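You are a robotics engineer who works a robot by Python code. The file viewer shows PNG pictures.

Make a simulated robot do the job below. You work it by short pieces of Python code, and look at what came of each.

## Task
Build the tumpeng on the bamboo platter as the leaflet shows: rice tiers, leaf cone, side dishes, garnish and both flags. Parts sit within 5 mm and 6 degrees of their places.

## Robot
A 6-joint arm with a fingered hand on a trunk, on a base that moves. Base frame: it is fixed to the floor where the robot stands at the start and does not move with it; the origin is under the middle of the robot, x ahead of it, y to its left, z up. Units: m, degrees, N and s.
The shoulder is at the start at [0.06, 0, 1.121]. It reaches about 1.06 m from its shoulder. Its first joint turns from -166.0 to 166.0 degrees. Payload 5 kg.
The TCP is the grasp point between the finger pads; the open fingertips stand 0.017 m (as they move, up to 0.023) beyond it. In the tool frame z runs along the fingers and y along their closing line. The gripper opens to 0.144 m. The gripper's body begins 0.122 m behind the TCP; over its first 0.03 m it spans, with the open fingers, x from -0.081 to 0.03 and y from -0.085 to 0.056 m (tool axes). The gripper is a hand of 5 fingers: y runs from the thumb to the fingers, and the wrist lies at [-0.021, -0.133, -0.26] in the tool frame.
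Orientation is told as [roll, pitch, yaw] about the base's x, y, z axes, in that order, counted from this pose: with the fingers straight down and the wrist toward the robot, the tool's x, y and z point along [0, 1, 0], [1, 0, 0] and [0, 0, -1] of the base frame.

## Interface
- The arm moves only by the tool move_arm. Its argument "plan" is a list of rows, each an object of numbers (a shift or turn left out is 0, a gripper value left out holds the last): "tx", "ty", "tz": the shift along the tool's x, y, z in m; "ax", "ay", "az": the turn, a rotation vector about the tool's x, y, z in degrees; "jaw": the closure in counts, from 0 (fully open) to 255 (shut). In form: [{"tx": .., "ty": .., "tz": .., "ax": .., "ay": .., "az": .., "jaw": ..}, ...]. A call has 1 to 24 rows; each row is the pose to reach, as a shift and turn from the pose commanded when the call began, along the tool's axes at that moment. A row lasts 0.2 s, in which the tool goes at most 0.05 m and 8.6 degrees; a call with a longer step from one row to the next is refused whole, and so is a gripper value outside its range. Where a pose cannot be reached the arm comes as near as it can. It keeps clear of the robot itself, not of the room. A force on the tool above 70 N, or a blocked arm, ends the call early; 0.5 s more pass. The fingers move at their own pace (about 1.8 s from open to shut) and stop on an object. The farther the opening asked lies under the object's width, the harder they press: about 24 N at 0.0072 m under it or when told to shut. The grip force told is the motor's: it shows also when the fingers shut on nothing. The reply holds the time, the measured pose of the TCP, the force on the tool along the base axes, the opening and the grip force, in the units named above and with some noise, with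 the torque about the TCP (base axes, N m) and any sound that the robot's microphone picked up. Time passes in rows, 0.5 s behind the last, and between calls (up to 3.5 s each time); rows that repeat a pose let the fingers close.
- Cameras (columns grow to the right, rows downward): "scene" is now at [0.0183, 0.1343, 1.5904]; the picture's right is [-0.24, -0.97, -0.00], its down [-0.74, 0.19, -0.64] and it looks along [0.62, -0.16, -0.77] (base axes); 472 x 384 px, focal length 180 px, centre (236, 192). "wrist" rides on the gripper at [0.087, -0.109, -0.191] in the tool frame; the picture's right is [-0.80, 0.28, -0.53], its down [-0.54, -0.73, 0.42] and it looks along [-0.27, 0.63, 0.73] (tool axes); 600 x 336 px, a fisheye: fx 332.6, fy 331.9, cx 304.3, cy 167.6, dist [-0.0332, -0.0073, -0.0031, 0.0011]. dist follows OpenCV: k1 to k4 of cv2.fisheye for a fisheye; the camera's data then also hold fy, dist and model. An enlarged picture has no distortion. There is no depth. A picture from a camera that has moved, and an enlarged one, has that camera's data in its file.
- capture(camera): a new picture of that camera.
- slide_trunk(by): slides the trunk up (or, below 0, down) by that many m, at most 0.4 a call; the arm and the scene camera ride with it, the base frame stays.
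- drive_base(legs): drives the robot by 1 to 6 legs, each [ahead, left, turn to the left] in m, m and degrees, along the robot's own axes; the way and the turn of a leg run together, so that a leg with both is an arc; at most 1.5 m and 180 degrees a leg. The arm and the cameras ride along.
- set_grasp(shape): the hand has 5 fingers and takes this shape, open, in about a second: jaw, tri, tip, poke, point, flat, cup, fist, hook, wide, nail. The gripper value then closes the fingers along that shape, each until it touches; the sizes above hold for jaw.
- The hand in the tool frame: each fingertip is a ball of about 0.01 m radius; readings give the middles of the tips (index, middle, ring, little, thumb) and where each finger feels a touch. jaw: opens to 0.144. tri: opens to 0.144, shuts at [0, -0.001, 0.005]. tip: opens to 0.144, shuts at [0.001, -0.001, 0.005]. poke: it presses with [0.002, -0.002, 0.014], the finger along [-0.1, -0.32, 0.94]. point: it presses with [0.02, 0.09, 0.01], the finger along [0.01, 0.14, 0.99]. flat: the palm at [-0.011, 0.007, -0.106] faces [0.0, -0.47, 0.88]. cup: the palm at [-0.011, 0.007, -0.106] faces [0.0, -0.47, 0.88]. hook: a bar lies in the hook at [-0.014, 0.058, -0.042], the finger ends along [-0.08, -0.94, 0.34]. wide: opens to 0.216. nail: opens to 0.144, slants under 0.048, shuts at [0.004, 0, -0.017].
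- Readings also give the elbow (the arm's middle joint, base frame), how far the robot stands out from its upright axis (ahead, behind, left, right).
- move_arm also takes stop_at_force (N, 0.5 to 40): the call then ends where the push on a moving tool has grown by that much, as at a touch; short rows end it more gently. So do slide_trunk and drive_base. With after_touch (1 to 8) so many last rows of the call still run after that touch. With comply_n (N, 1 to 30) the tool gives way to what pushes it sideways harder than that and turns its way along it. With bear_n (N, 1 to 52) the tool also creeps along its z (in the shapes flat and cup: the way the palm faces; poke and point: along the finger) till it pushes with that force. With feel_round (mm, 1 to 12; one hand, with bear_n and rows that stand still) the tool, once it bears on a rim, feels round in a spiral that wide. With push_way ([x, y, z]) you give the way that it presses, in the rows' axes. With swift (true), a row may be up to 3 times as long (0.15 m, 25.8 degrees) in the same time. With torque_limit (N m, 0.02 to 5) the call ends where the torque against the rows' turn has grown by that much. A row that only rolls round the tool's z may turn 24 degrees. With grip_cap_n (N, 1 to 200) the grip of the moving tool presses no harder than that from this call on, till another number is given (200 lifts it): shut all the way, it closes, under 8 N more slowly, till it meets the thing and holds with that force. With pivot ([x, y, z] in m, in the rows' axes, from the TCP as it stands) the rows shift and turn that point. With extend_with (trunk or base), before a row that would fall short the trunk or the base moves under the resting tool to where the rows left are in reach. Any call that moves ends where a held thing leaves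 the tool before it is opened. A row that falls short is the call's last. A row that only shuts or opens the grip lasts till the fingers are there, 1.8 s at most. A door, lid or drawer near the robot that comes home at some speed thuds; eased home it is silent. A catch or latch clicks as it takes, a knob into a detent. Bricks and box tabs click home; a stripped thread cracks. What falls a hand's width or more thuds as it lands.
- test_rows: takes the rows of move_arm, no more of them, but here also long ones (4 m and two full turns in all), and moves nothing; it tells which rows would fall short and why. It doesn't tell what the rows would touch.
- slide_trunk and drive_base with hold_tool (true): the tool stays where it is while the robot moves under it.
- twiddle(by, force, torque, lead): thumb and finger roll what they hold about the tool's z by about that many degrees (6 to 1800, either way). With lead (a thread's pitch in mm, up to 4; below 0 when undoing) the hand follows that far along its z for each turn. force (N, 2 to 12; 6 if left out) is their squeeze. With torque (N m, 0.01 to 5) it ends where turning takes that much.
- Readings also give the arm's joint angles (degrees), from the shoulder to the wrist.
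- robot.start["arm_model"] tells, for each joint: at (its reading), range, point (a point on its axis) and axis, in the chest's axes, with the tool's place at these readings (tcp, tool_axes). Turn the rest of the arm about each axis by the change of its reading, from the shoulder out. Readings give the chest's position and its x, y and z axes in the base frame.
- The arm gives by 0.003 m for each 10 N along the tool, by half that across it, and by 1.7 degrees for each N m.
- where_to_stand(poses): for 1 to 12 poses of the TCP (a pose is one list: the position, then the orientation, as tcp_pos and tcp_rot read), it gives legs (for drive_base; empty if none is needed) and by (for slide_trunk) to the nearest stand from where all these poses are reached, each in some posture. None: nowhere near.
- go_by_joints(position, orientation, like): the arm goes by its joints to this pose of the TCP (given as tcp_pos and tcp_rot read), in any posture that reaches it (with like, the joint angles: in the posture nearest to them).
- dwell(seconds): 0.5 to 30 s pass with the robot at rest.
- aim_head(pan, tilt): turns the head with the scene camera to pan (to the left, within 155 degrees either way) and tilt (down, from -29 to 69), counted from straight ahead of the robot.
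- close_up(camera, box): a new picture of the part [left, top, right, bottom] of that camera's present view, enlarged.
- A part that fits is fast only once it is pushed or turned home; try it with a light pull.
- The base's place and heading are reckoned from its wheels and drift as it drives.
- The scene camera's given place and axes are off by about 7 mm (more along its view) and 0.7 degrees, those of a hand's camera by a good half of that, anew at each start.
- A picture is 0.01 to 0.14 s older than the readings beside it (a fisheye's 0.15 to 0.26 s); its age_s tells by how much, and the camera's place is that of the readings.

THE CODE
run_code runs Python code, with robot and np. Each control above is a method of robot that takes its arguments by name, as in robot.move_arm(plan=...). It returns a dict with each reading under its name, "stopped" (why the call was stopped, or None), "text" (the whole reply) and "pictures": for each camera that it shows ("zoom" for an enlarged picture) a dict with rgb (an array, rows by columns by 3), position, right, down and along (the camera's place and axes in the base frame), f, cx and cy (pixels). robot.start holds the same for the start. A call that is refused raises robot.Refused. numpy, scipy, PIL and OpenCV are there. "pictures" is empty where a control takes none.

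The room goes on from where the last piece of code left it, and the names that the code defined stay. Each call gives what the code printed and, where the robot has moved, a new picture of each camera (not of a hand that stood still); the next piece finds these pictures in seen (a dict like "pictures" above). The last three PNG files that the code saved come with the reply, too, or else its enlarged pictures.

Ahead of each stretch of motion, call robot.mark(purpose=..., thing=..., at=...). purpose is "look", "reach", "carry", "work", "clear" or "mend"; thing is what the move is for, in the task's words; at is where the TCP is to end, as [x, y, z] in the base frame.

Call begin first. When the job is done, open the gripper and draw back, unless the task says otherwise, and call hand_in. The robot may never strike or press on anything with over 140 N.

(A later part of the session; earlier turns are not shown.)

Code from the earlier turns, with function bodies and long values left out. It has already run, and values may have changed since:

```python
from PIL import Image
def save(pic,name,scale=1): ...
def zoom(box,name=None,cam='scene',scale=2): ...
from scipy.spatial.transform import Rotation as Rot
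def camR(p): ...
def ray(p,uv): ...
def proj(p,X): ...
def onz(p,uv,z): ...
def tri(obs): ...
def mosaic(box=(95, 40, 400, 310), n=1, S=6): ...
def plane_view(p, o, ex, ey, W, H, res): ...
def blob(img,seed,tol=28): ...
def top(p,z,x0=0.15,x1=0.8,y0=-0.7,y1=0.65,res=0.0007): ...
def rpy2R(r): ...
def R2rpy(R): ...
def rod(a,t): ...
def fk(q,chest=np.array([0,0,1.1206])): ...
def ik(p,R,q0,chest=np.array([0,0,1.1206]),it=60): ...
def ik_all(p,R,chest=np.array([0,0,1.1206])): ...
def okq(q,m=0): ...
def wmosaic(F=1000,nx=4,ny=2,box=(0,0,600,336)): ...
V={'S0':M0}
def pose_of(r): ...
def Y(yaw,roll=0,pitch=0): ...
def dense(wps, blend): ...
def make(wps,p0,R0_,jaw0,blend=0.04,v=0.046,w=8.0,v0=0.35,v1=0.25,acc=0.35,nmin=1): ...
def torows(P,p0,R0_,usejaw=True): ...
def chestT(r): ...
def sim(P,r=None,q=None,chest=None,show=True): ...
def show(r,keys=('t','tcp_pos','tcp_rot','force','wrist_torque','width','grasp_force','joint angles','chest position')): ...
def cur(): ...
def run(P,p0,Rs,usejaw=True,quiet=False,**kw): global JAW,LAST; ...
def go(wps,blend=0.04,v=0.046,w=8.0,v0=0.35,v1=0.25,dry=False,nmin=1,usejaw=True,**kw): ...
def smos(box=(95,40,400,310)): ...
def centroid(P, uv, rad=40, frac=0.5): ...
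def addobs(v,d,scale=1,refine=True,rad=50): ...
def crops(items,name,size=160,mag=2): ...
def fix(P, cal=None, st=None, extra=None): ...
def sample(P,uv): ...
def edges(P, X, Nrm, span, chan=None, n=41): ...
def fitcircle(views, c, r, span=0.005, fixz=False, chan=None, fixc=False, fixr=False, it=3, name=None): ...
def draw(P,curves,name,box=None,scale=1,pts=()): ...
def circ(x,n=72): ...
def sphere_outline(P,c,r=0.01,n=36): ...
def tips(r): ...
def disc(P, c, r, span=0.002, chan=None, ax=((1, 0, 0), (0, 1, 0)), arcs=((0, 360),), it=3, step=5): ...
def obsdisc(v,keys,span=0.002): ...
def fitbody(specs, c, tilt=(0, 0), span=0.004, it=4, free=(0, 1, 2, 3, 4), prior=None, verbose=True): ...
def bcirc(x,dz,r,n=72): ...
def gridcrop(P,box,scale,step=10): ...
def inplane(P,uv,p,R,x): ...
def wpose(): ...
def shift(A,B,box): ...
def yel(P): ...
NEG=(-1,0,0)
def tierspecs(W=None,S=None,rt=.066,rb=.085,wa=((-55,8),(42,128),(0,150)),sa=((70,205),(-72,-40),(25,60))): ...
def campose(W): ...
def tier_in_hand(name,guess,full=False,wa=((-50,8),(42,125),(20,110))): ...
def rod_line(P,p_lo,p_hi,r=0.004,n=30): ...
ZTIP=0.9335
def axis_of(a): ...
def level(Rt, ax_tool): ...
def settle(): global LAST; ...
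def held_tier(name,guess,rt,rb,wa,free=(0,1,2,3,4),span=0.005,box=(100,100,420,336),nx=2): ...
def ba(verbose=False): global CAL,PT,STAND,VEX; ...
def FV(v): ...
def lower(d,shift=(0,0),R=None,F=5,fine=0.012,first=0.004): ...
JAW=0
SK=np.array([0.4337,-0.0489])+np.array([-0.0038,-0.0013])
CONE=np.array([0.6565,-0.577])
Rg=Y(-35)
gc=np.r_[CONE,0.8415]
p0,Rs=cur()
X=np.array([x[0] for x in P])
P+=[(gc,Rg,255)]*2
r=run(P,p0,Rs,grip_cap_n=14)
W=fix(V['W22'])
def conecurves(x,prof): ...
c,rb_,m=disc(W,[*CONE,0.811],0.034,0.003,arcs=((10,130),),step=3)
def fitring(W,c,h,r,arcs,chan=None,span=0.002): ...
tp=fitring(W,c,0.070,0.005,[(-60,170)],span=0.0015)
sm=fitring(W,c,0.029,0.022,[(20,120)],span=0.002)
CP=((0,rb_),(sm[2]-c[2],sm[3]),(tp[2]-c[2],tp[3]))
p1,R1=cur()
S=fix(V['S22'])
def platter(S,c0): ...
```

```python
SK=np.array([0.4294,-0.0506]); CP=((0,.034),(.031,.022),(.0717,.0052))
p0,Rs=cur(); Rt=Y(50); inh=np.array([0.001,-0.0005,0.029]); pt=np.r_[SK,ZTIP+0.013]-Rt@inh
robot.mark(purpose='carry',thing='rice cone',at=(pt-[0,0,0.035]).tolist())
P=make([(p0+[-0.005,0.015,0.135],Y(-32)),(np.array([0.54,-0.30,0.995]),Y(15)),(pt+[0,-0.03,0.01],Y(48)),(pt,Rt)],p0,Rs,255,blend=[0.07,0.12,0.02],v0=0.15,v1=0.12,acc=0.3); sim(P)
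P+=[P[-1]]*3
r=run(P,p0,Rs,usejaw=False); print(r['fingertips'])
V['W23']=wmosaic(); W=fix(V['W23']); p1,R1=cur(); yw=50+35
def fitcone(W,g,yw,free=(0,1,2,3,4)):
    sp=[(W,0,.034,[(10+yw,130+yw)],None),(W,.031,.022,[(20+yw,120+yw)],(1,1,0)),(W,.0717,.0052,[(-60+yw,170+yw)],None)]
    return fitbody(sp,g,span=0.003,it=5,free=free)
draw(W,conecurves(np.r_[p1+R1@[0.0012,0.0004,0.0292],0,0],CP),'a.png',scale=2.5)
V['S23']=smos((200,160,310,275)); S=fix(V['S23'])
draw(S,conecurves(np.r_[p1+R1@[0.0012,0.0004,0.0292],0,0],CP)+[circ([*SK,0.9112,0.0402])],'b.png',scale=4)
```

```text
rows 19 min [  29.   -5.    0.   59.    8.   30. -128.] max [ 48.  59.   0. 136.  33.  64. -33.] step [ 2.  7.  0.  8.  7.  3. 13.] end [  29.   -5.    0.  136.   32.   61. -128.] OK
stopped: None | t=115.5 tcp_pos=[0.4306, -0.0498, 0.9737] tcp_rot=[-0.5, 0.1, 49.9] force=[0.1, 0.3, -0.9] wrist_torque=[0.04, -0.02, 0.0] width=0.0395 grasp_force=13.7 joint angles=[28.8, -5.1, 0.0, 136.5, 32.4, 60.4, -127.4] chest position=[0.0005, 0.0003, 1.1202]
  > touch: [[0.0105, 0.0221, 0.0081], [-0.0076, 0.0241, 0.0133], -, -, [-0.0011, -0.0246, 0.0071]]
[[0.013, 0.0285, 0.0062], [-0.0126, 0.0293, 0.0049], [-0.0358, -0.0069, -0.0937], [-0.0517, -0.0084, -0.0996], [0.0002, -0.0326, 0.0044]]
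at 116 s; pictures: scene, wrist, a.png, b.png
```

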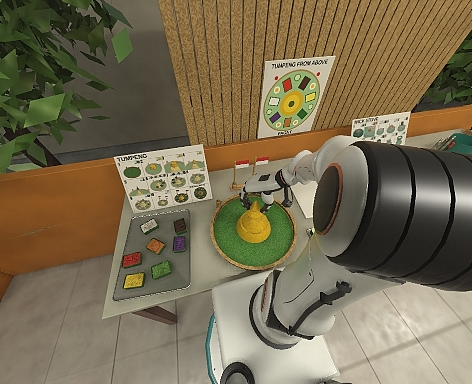

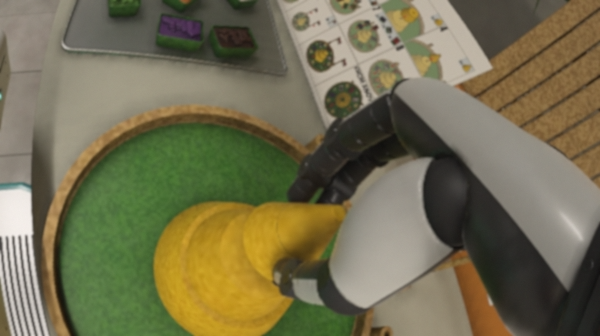

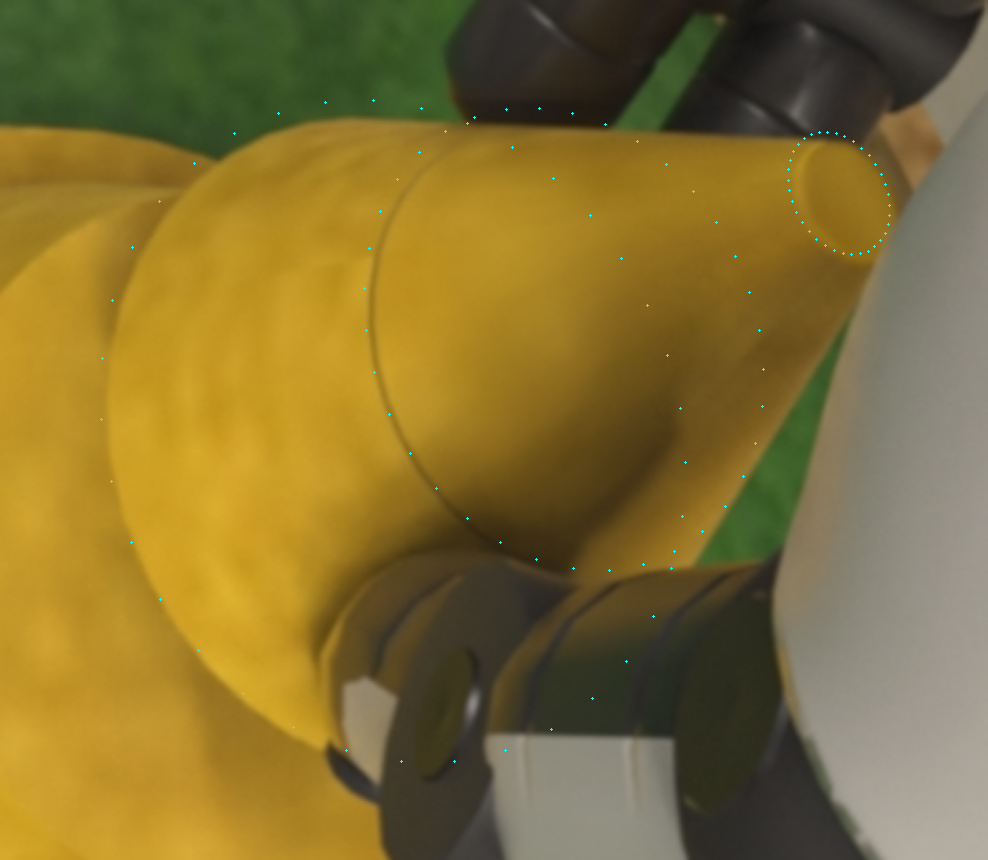

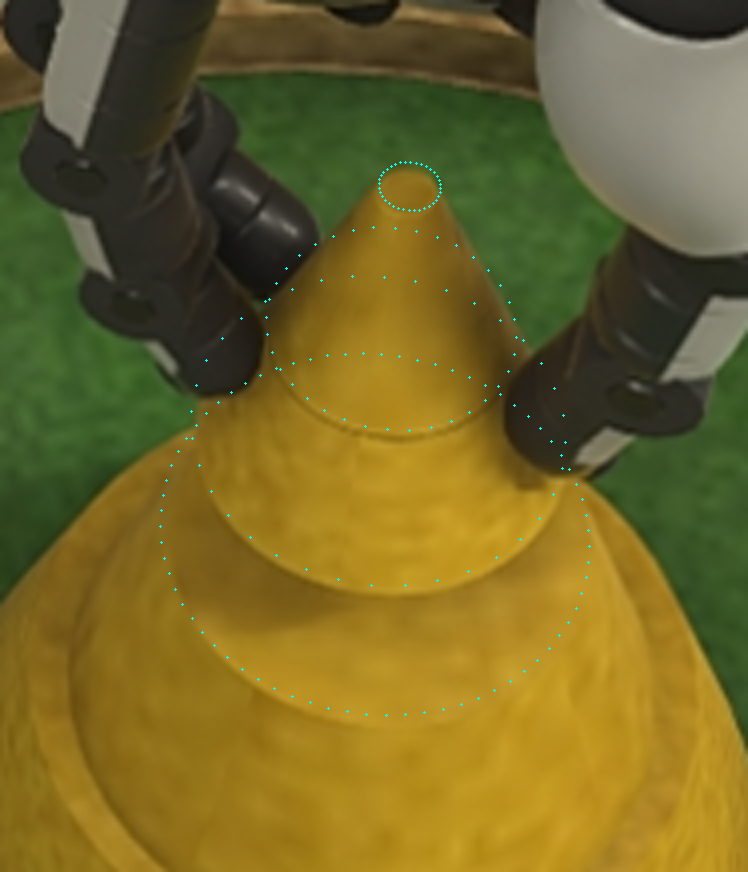

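```python
g=p1+R1@[0.0005,-0.001,0.0292]
a=fitcone(W,g,yw); 
xr=fitbody([(W,0,0.2089,[(60,235)],None)],[*SK,0.8276],free=(0,1),span=0.004)
b=fitbody([(S,0,.034,[(110,220)],(-1,-1,0)),(S,.031,.022,[(115,215)],None)],a[:3],tilt=np.degrees(a[3:]),free=(0,1),span=0.003)
xsr=fitbody([(S,0,0.2089,[(50,130),(215,260)],None)],[*SK,0.8276],free=(0,1),span=0.004)
print('need by wrist',xr[:2]-a[:2],'by scene',SK-b[:2],'z',a[2])
```

```text
body [ 0.43   -0.0507  0.9457] tilt [-0.71 -0.68] mad 0.12
body [ 0.4312 -0.0527  0.8276] tilt [0. 0.] mad 0.13
body [ 0.4278 -0.0486  0.9457] tilt [-0.71 -0.68] mad 0.33
body [ 0.4286 -0.0502  0.8276] tilt [0. 0.] mad 0.24
need by wrist [ 0.0012 -0.0021] by scene [ 0.0016 -0.002 ] z 0.9456949722254798
at 116 s; pictures: none, as the robot has not moved
```

```python
p0,Rs=cur()
r=lower(0.039,(0.0012,-0.0018),Rot.from_rotvec(np.radians([0.5,0.3,0])).as_matrix()@Rs,F=3)
```

```text
rows 10 min [  29.   -5.    0.  136.   32.   56. -133.] max [  29.    0.    0.  138.   38.   61. -127.] step [1. 1. 0. 0. 1. 1. 1.] end [  29.    0.    0.  138.   38.   56. -133.] OK
stopped: stopped in row 10: the force on the tool changed by as much as was asked; the commanded pose now lies on the row's line, as far along as the tool got | t=118.0 tcp_pos=[0.4327, -0.0519, 0.9422] tcp_rot=[0.2, -0.1, 49.9] force=[-0.7, 0.3, -0.8] wrist_torque=[0.01, 0.0, 0.01] width=0.0393 grasp_force=14.0 joint angles=[29.2, -0.2, 0.0, 137.1, 36.8, 57.1, -131.7] chest position=[0.0004, 0.0003, 1.1202]
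  > touch: [[0.0101, 0.0221, 0.0081], [-0.0063, 0.0243, 0.0137], -, -, [-0.0007, -0.0257, 0.0073]]
at 118 s; pictures: scene, wrist
```

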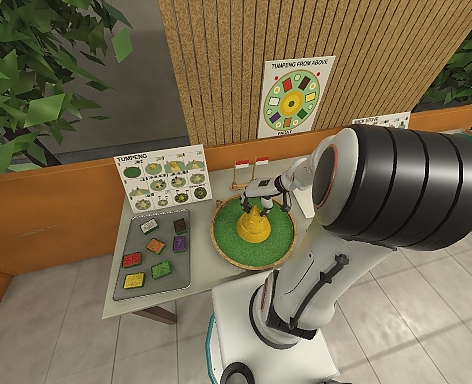

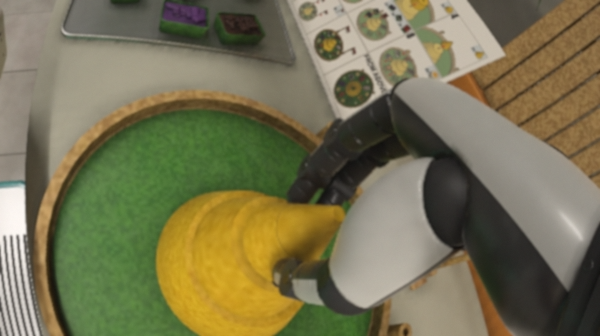

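```python
p0,Rs=cur()
robot.mark(purpose='clear',thing='rice cone',at=[0.433,-0.056,1.02])
P=[(p0+[0,0,-0.0015],Rs,255),(p0+[0,0,-0.0015],Rs,125)]
P+=make([(np.r_[p0[:2]+[0,-0.003],1.02],Y(50),135)],P[-1][0],Rs,125)
r=run(P,p0,Rs)
V['S24']=smos((215,175,293,238)); S=fix(V['S24'])
b=fitbody([(S,0,.034,[(110,220)],None),(S,.031,.022,[(115,215)],None),(yel(S),.0717,.0052,[(-80,60)],NEG)],[*SK,0.9112],free=(0,1),span=0.003)
draw(S,conecurves(b,CP)+[circ([*SK,0.9112,0.0402])],'b.png',scale=5)
```

```text
stopped: None | t=120.9 tcp_pos=[0.4323, -0.0562, 1.0203] tcp_rot=[-0.1, -0.2, 49.9] force=[-0.2, -0.4, 0.2] wrist_torque=[-0.01, 0.0, -0.01] width=0.0679 grasp_force=0.0 joint angles=[29.6, -8.9, 0.0, 132.8, 26.4, 67.5, -123.5] chest position=[0.0002, 0.0004, 1.1202]
body [ 0.4303 -0.051   0.9112] tilt [0. 0.] mad 0.20
at 121 s; pictures: scene, wrist, b.png
```

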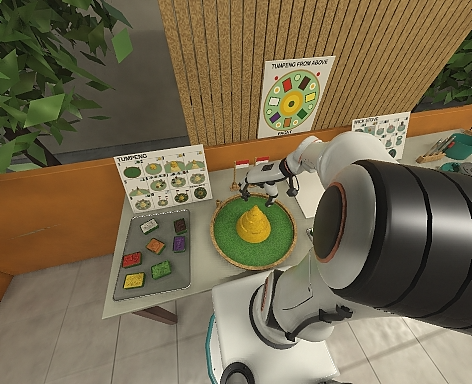

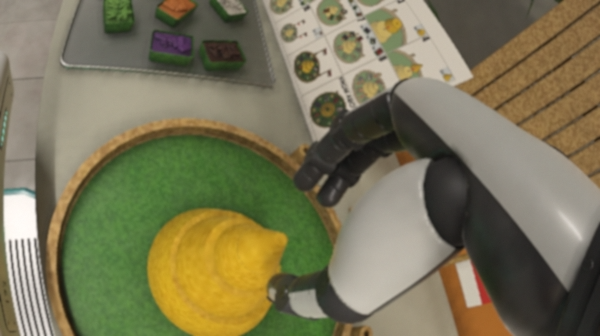

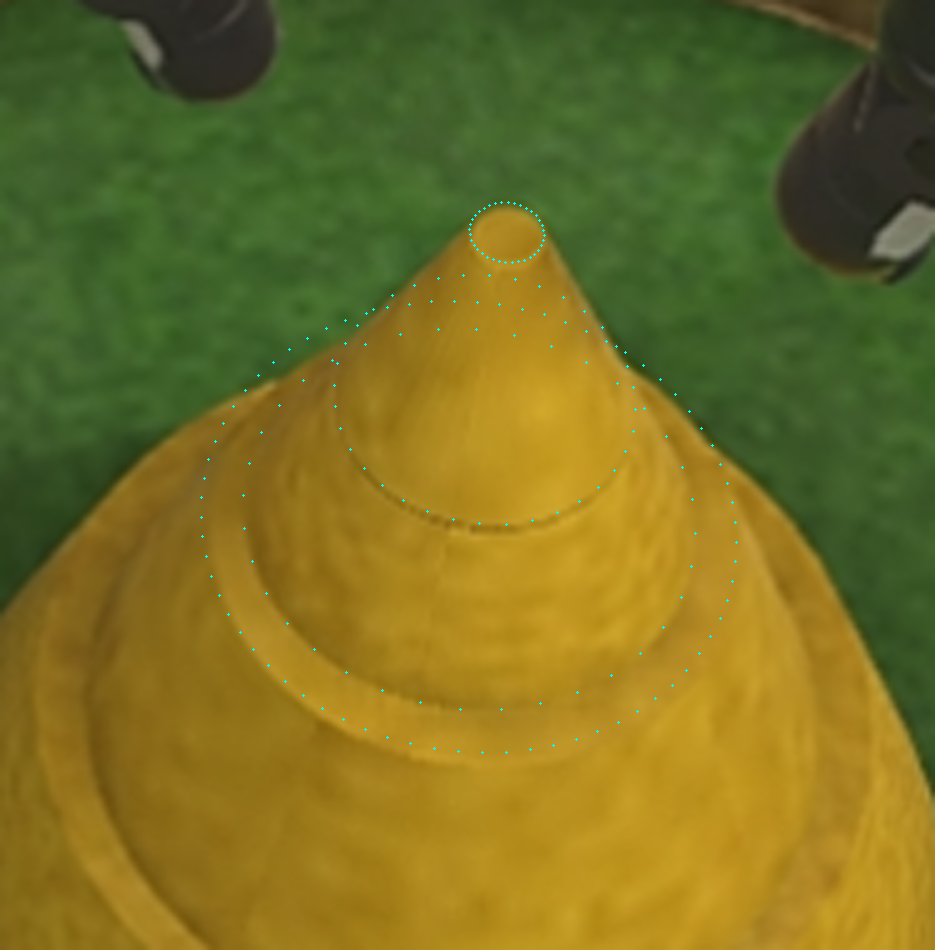

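```python
LEAF=np.array([0.5843,-0.5810]); Rg=Y(-12); gl=np.r_[LEAF,0.8365]
p0,Rs=cur()
robot.mark(purpose='reach',thing='leaf cone',at=gl.tolist())
P=make([(np.array([0.50,-0.28,1.02]),Y(22),150),(gl+[0,0,0.125],Rg,158),(gl,Rg,160)],p0,Rs,JAW,blend=[0.12,0.06],v1=0.15); sim(P)
P+=[(gl,Rg,255)]*2
r=run(P,p0,Rs,grip_cap_n=8); print(r['fingertips'])
V['W25']=wmosaic(nx=2,ny=2,box=(200,130,400,336)); W=fix(V['W25'])
LP=((0,.0215),(.038,.0062),(.06,.005))
draw(W,conecurves(np.r_[LEAF,0.811,0,0],LP),'a.png',scale=3,pts=[np.r_[LEAF,0.8834]])
```

```text
rows 18 min [  30.   -9.    0.   62.   22.   45. -124.] max [ 56.  58.   0. 133.  30.  68. -80.] step [4. 6. 0. 8. 3. 3. 6.] end [ 56.  58.   0.  62.  30.  45. -84.] OK
stopped: None | t=127.0 tcp_pos=[0.5849, -0.5796, 0.8351] tcp_rot=[0.2, 0.1, -11.7] force=[0.1, -0.5, 2.0] wrist_torque=[0.05, -0.01, -0.04] width=0.0224 grasp_force=6.3 joint angles=[55.8, 58.1, 0.0, 62.9, 30.5, 45.0, -84.8] chest position=[-0.0004, -0.0016, 1.1199]
  > touch: [[0.0072, 0.0138, 0.0079], [-0.0072, 0.0183, 0.0143], -, -, [0.002, -0.0147, 0.0078]]
[[0.0125, 0.0196, 0.0045], [-0.0119, 0.0223, 0.0051], [-0.0347, -0.0089, -0.0869], [-0.0506, -0.01, -0.0949], [0.0014, -0.0227, 0.0042]]
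at 127 s; pictures: scene, wrist, a.png
```

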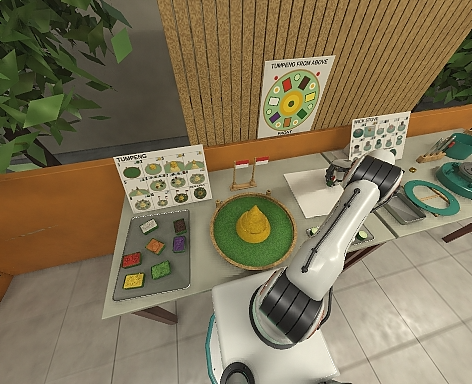

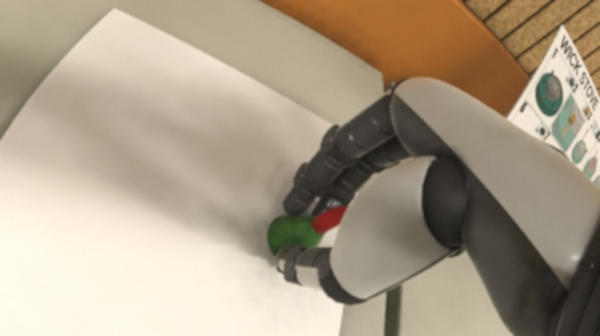

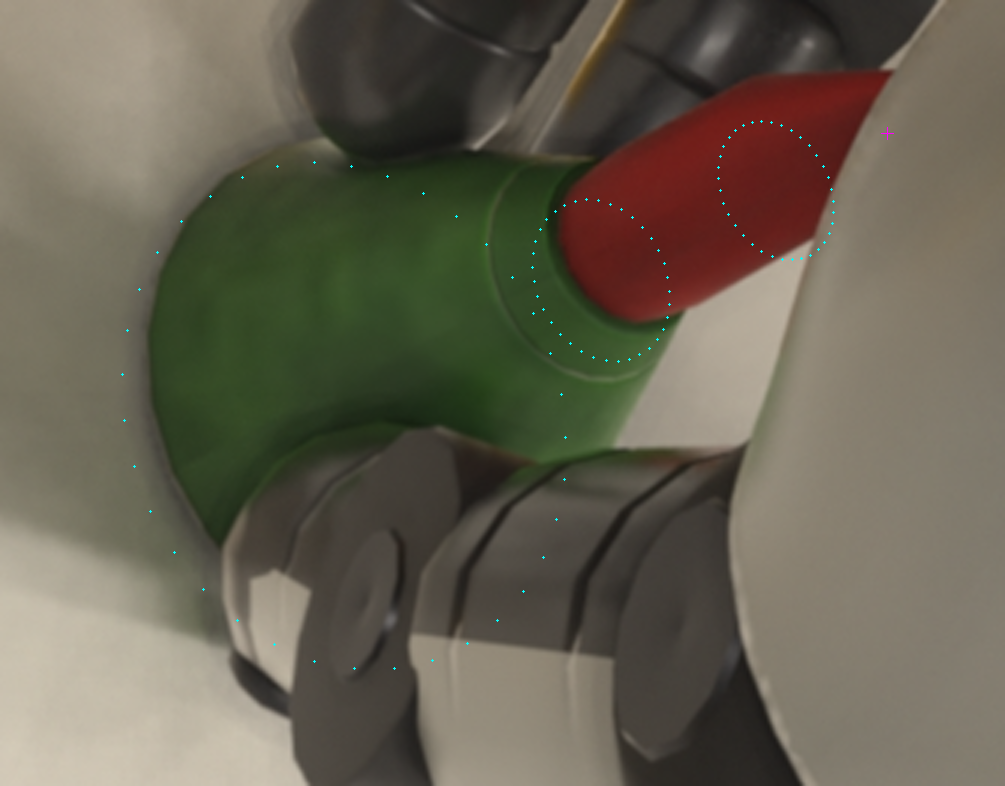

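```python
TIPC=np.array([0.4300,-0.0508]); p0,Rs=cur(); Rt=Y(48); inh=np.array([0.0,0.0,0.024]); pt=np.r_[TIPC,0.983+0.009]-Rt@inh
robot.mark(purpose='carry',thing='leaf cone',at=(pt-[0,0,0.044]).tolist())
P=make([(p0+[-0.005,0.025,0.13],Y(-8)),(np.array([0.50,-0.30,1.025]),Y(22)),(pt+[0,-0.03,0.01],Y(46)),(pt,Rt)],p0,Rs,255,blend=[0.07,0.12,0.02],v0=0.15,v1=0.12,acc=0.3); sim(P)
P+=[P[-1]]*3
r=run(P,p0,Rs,usejaw=False); print(r['fingertips'])
V['W26']=wmosaic(); W=fix(V['W26']); p1,R1=cur()
g=np.r_[p1+R1@inh,0,0]
draw(W,conecurves(g,LP)+conecurves(np.r_[TIPC,0.9112,0,0],CP),'a.png',scale=2.5)
V['S26']=smos((215,165,293,228)); S=fix(V['S26'])
draw(S,conecurves(g,LP)+conecurves(np.r_[TIPC,0.9112,0,0],CP[:2]),'b.png',scale=5,pts=[g[:3]+[0,0,0.0724]])
```

```text
rows 19 min [  29.  -10.    0.   63.   25.   45. -122.] max [ 56.  58.   0. 134.  30.  68. -84.] step [3. 6. 0. 7. 2. 3. 5.] end [  29.  -10.    0.  134.   27.   65. -121.] OK
stopped: stopped in row 4: the held thing left the tool; the commanded pose is now the measured one | t=128.2 tcp_pos=[0.5836, -0.5737, 0.8841] tcp_rot=[-0.4, -0.1, -10.4] force=[-1.0, -0.3, 1.4] wrist_torque=[0.04, 0.01, 0.03] width=0.0052 grasp_force=0.1 joint angles=[55.7, 52.8, 0.0, 65.1, 27.8, 48.0, -84.1] chest position=[0.0011, -0.0026, 1.1204]
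[[0.0119, 0.0132, 0.006], [-0.0119, 0.0134, 0.006], [-0.0364, -0.0101, -0.0795], [-0.0512, -0.0122, -0.0873], [-0.0005, -0.0133, 0.0043]]
at 128 s; pictures: scene, wrist, b.png
```

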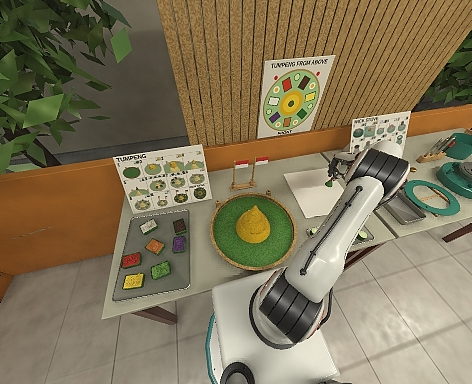

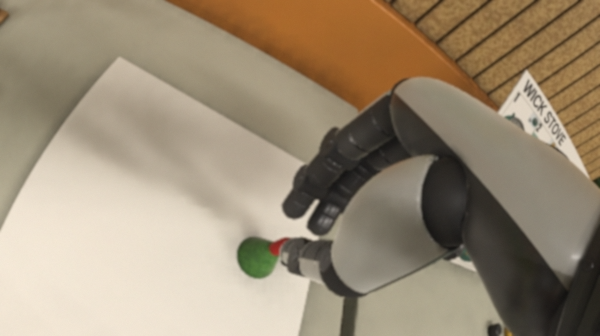

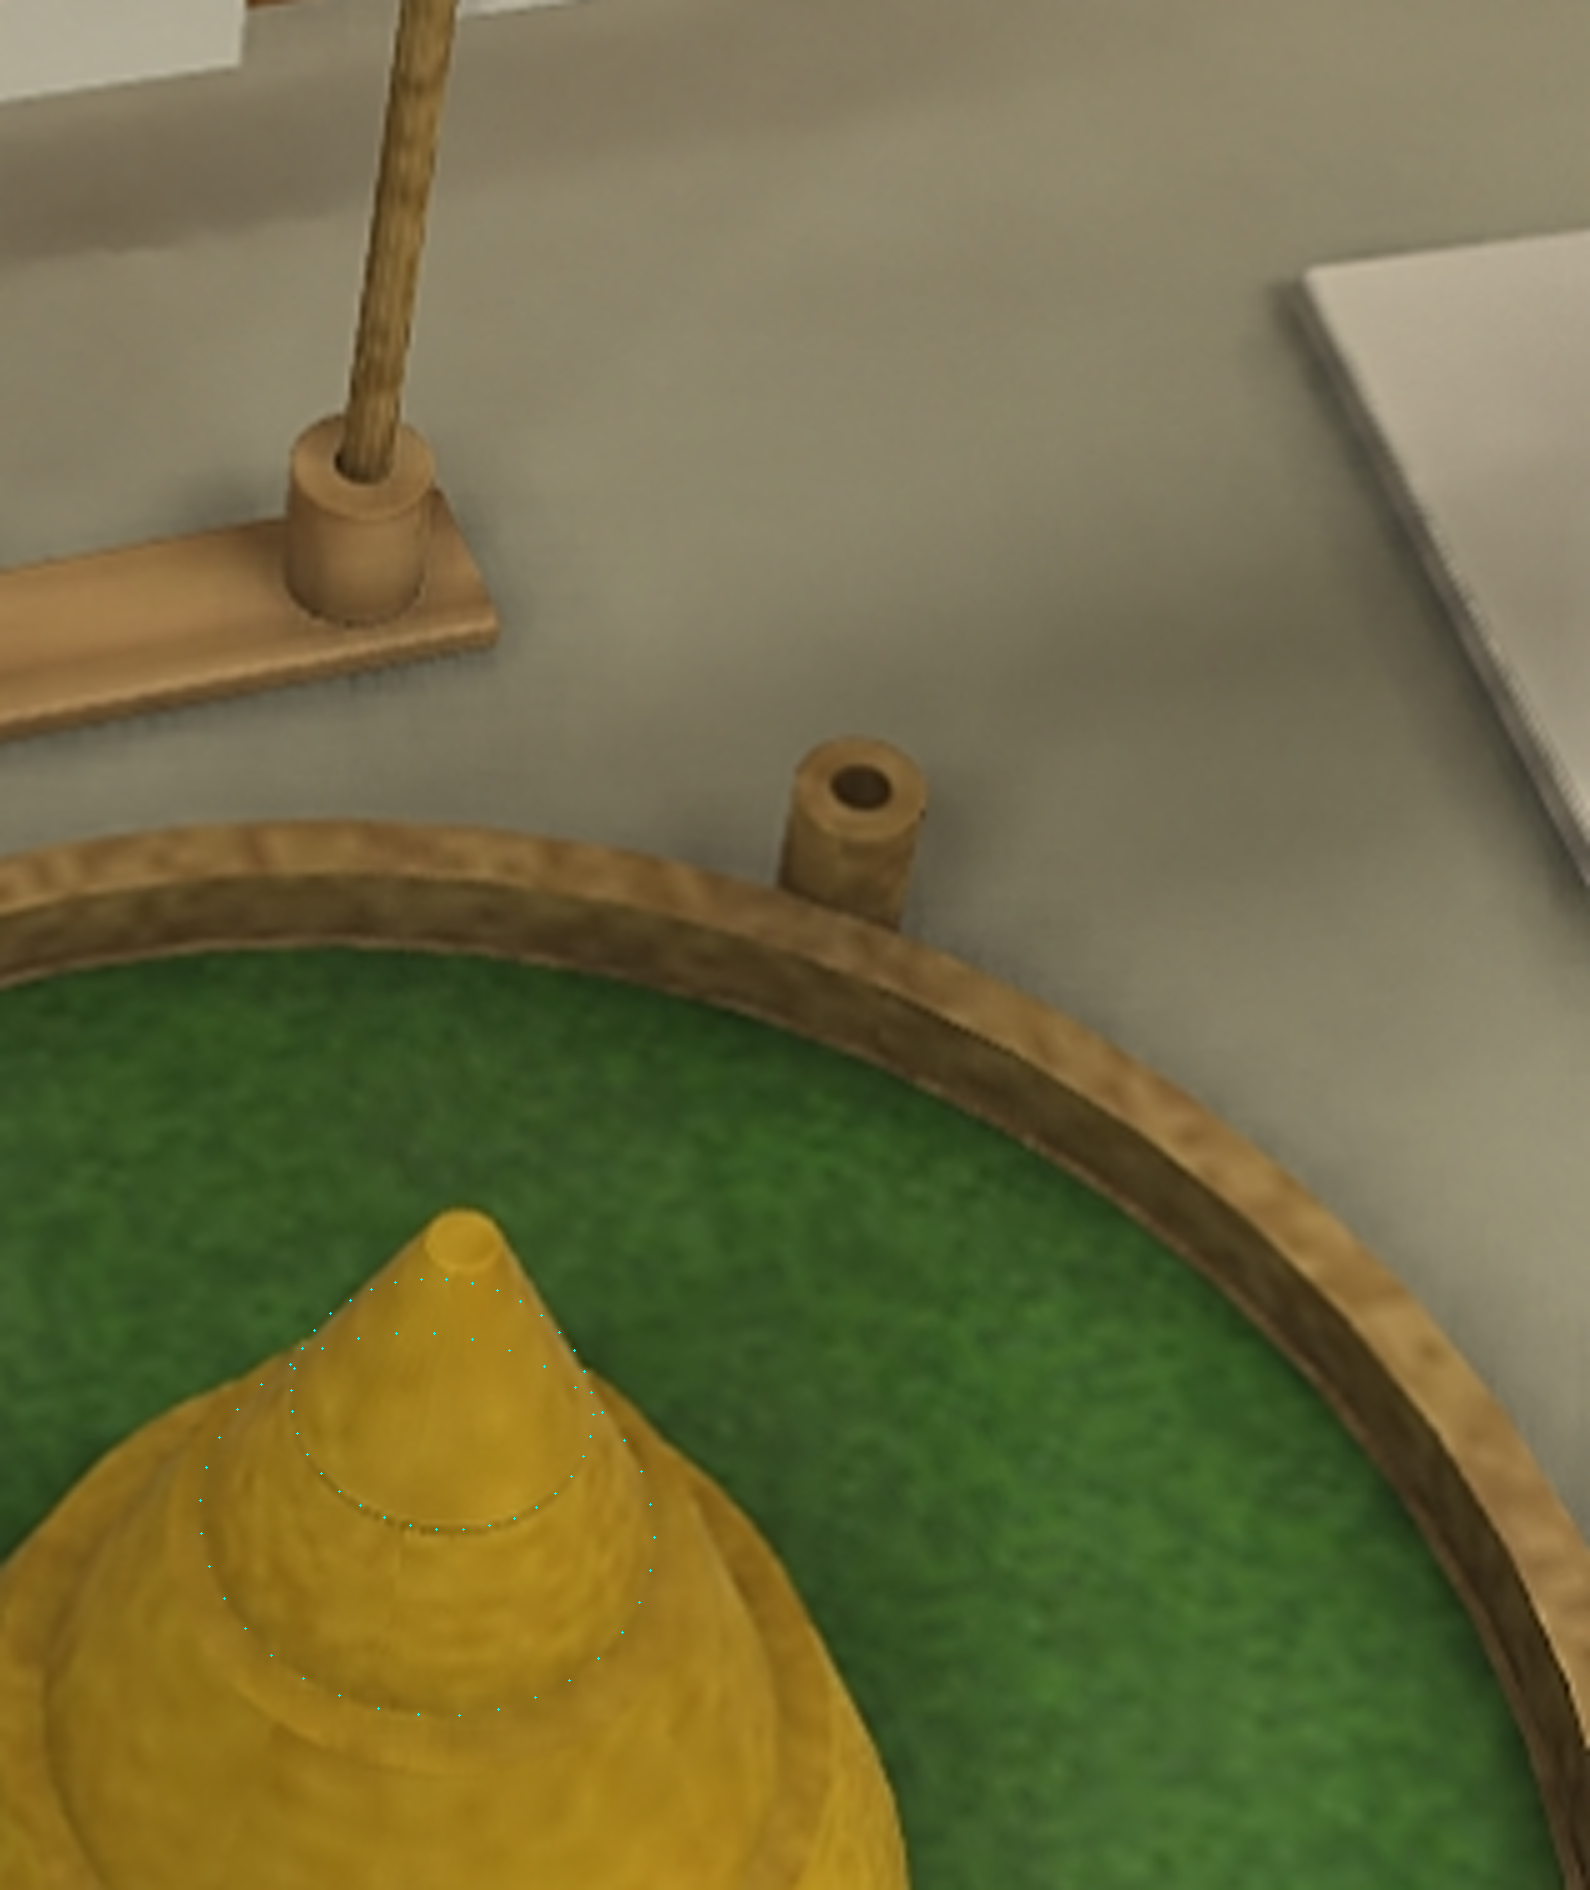

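```python
print(settle()['text'])
V['W27']=wmosaic(nx=2,ny=2,box=(200,130,400,336)); W=fix(V['W27'])
V['S27']=smos((295,150,373,213)); S=fix(V['S27'])
g=np.r_[LEAF,0.811,0,0]
draw(W,conecurves(g,LP),'a.png',scale=3,pts=[np.r_[LEAF,0.8834]])
draw(S,conecurves(g,LP),'b.png',scale=6,pts=[np.r_[LEAF,0.8834]],box=[130,100,300,280])
```

```text
t: 128.8
tcp_pos: [0.5826, -0.5727, 0.8823]
tcp_rot: [-0.4, -0.1, -10.4]
force: [-0.8, 0.2, 1.0]
mean force: [-0.19, -0.06, 0.61]
wrist_torque: [-0.02, 0.01, -0.02]
width: 0.0
grasp_force: 8.0
shape: tri
fingertips: [[0.012, 0.0076, 0.0048], [-0.0116, 0.0066, 0.0049], [-0.0359, -0.0101, -0.0801], [-0.0527, -0.0122, -0.0888], [0.0003, -0.009, 0.0051]]
touch: [[0.0045, 0.0047, 0.0082], [-0.0037, 0.0046, 0.007], -, -, [-0.0003, -0.0007, 0.0058]]
joint angles: [55.6, 52.8, 0.0, 65.4, 27.9, 47.8, -84.2]
elbow: [0.2325, -0.2529, 1.3042]
trunk travel left (down, up): [-0.53, 0.06]
robot x, y, heading: [-0.0009, 0.0021, 0.2]
stands out: [0.647, 0.319, 0.319, 0.664]
chest position: [0.0005, -0.0014, 1.1197]
chest axes: [[1.0, 0.0, -0.0009], [0.0, 1.0, 0.0014], [0.0009, -0.0014, 1.0]]
head pan, tilt: [-14.1, 50.2]
at 129 s; pictures: scene, wrist, a.png, b.png
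```

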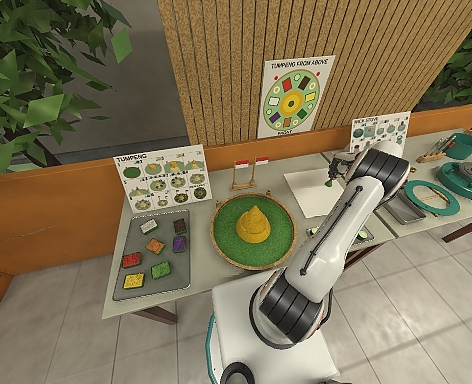

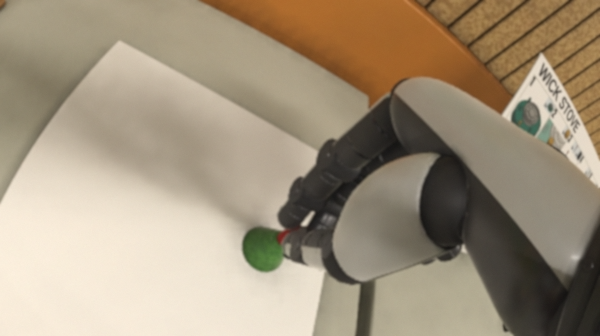

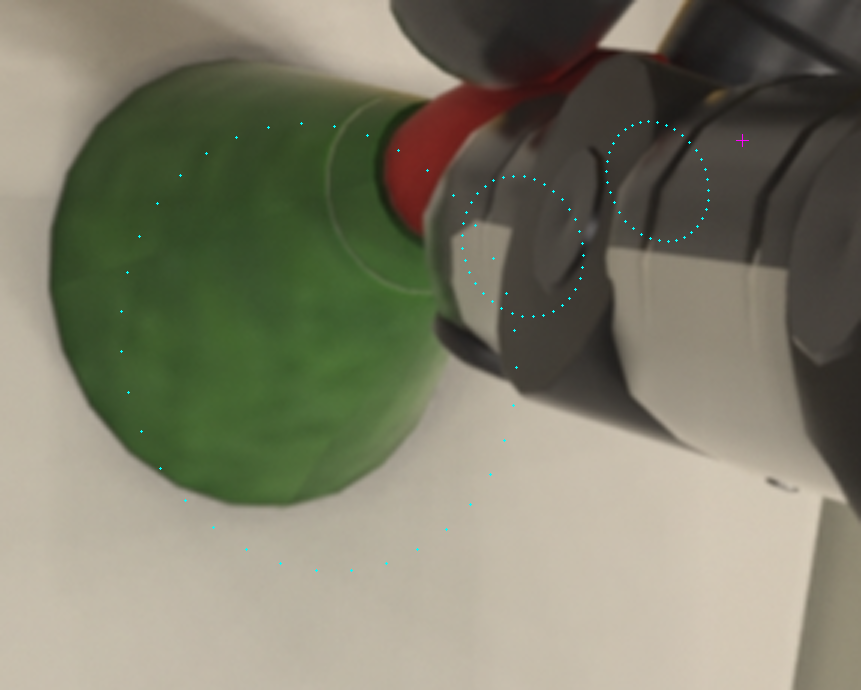

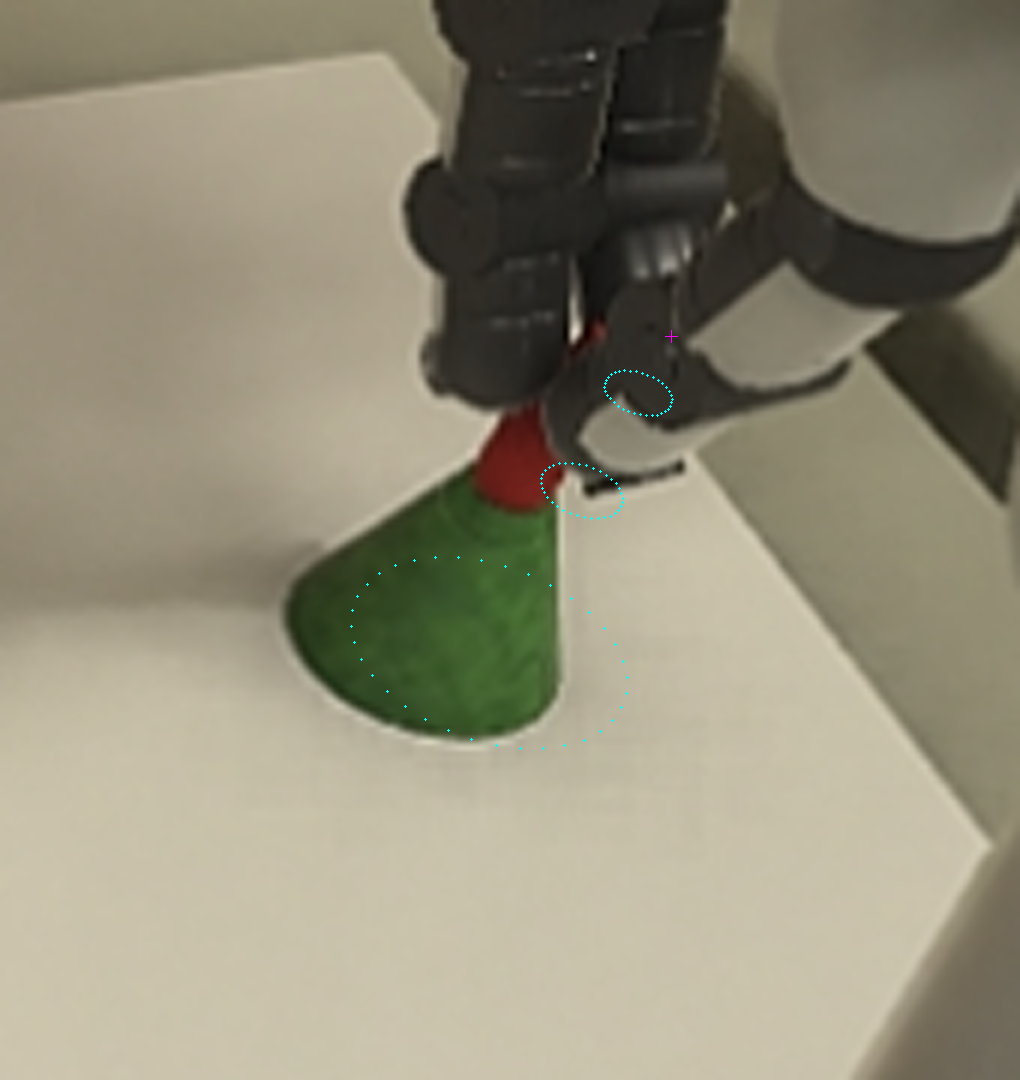

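```python
p1,R1=cur()
a=fitbody([(W,0,.0215,[(20,210)],None)],np.r_[(p1+R1@[0,0.002,0])[:2],0.811],span=0.005,it=6,free=(0,1,2)); print('in hand',R1.T@(a[:3]-p1))
b=fitbody([(S,0,.0215,[(95,230)],None)],np.r_[a[:2],0.811],span=0.004,it=6,free=(0,1)); print('in hand',R1.T@(b[:3]-p1))
p0,Rs=cur(); gl=np.r_[p0[:2],0.811+0.0495+0.005]
robot.mark(purpose='mend',thing='leaf cone',at=gl.tolist())
P=[(p0,Rs,212)]+make([(gl,Rs,212)],p0,Rs,212,v=0.008)+[(gl,Rs,255)]*4
r=run(P,p0,Rs,grip_cap_n=10); print(r['fingertips'])
V['W28']=wmosaic(nx=2,ny=2,box=(200,130,400,336)); W=fix(V['W28']); p1,R1=cur()
a=fitbody([(W,0,.0215,[(20,170)],None)],np.r_[a[:2],0.811],span=0.005,it=6,free=(0,1)); print('in hand',R1.T@(a[:3]-p1))
draw(W,conecurves(a,LP+((.031,.0092),)),'a.png',scale=3)
```

```text
body [ 0.5875 -0.5719  0.8127] tilt [0. 0.] mad 0.05
in hand [0.0021 0.0046 0.0696]
body [ 0.5887 -0.5715  0.811 ] tilt [0. 0.] mad 0.15
in hand [0.0028 0.0057 0.0713]
stopped: None | t=133.4 tcp_pos=[0.5824, -0.5701, 0.8658] tcp_rot=[-0.4, -0.1, -10.4] force=[-0.2, 0.9, -0.5] wrist_torque=[-0.02, -0.01, 0.0] width=0.0 grasp_force=10.1 joint angles=[55.7, 53.8, 0.0, 66.0, 29.6, 46.3, -85.4] chest position=[0.0005, -0.0014, 1.1197]
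[[0.0122, 0.0064, 0.0056], [-0.0126, 0.0059, 0.005], [-0.0362, -0.0059, -0.0941], [-0.0523, -0.0072, -0.0996], [0.0005, -0.007, 0.0034]]
body [ 0.5882 -0.5758  0.811 ] tilt [0. 0.] mad 0.75
in hand [-0.0042  0.0067  0.0548]
at 133 s; pictures: scene, wrist, a.png
```

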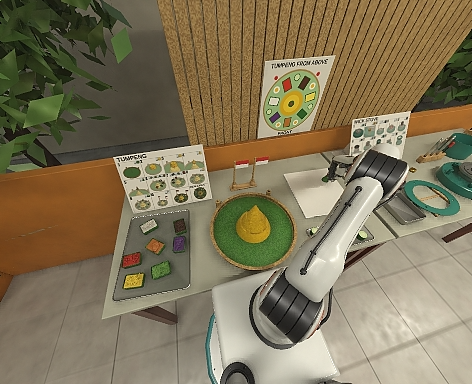

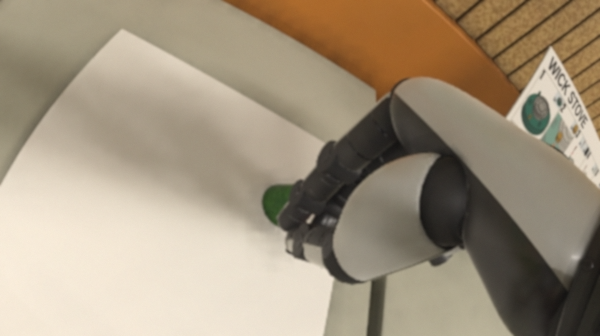

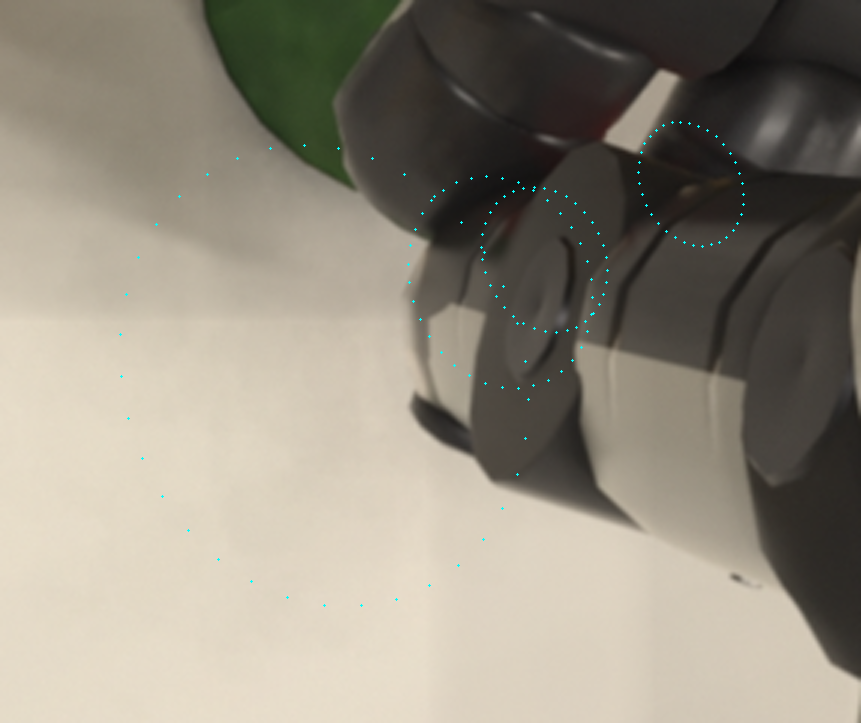

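```python
print(r['text'])
V['W28']=wmosaic(nx=2,ny=2,box=(200,100,400,300)); W=fix(V['W28']); save(W,'a.png',1.5)
V['S28']=smos((295,150,373,213)); S=fix(V['S28']); Image.fromarray(gridcrop(S,(110,90,290,270),6)).save('b.png')
```

```text
t: 133.4
tcp_pos: [0.5824, -0.5701, 0.8658]
tcp_rot: [-0.4, -0.1, -10.4]
force: [-0.2, 0.9, -0.5]
mean force: [-0.13, -0.11, 0.18]
wrist_torque: [-0.02, -0.01, 0.0]
width: 0.0
grasp_force: 10.1
shape: tri
fingertips: [[0.0122, 0.0064, 0.0056], [-0.0126, 0.0059, 0.005], [-0.0362, -0.0059, -0.0941], [-0.0523, -0.0072, -0.0996], [0.0005, -0.007, 0.0034]]
joint angles: [55.7, 53.8, 0.0, 66.0, 29.6, 46.3, -85.4]
elbow: [0.2347, -0.2552, 1.2964]
joints allow a turn about the tool's z of: [20.0, -30.0]
trunk travel left (down, up): [-0.53, 0.06]
robot x, y, heading: [-0.0009, 0.0021, 0.2]
stands out: [0.646, 0.319, 0.319, 0.663]
chest position: [0.0005, -0.0014, 1.1197]
chest axes: [[1.0, 0.0, -0.0009], [0.0, 1.0, 0.0014], [0.0009, -0.0014, 1.0]]
head pan, tilt: [-14.1, 50.2]
at 133 s; pictures: a.png, b.png
```

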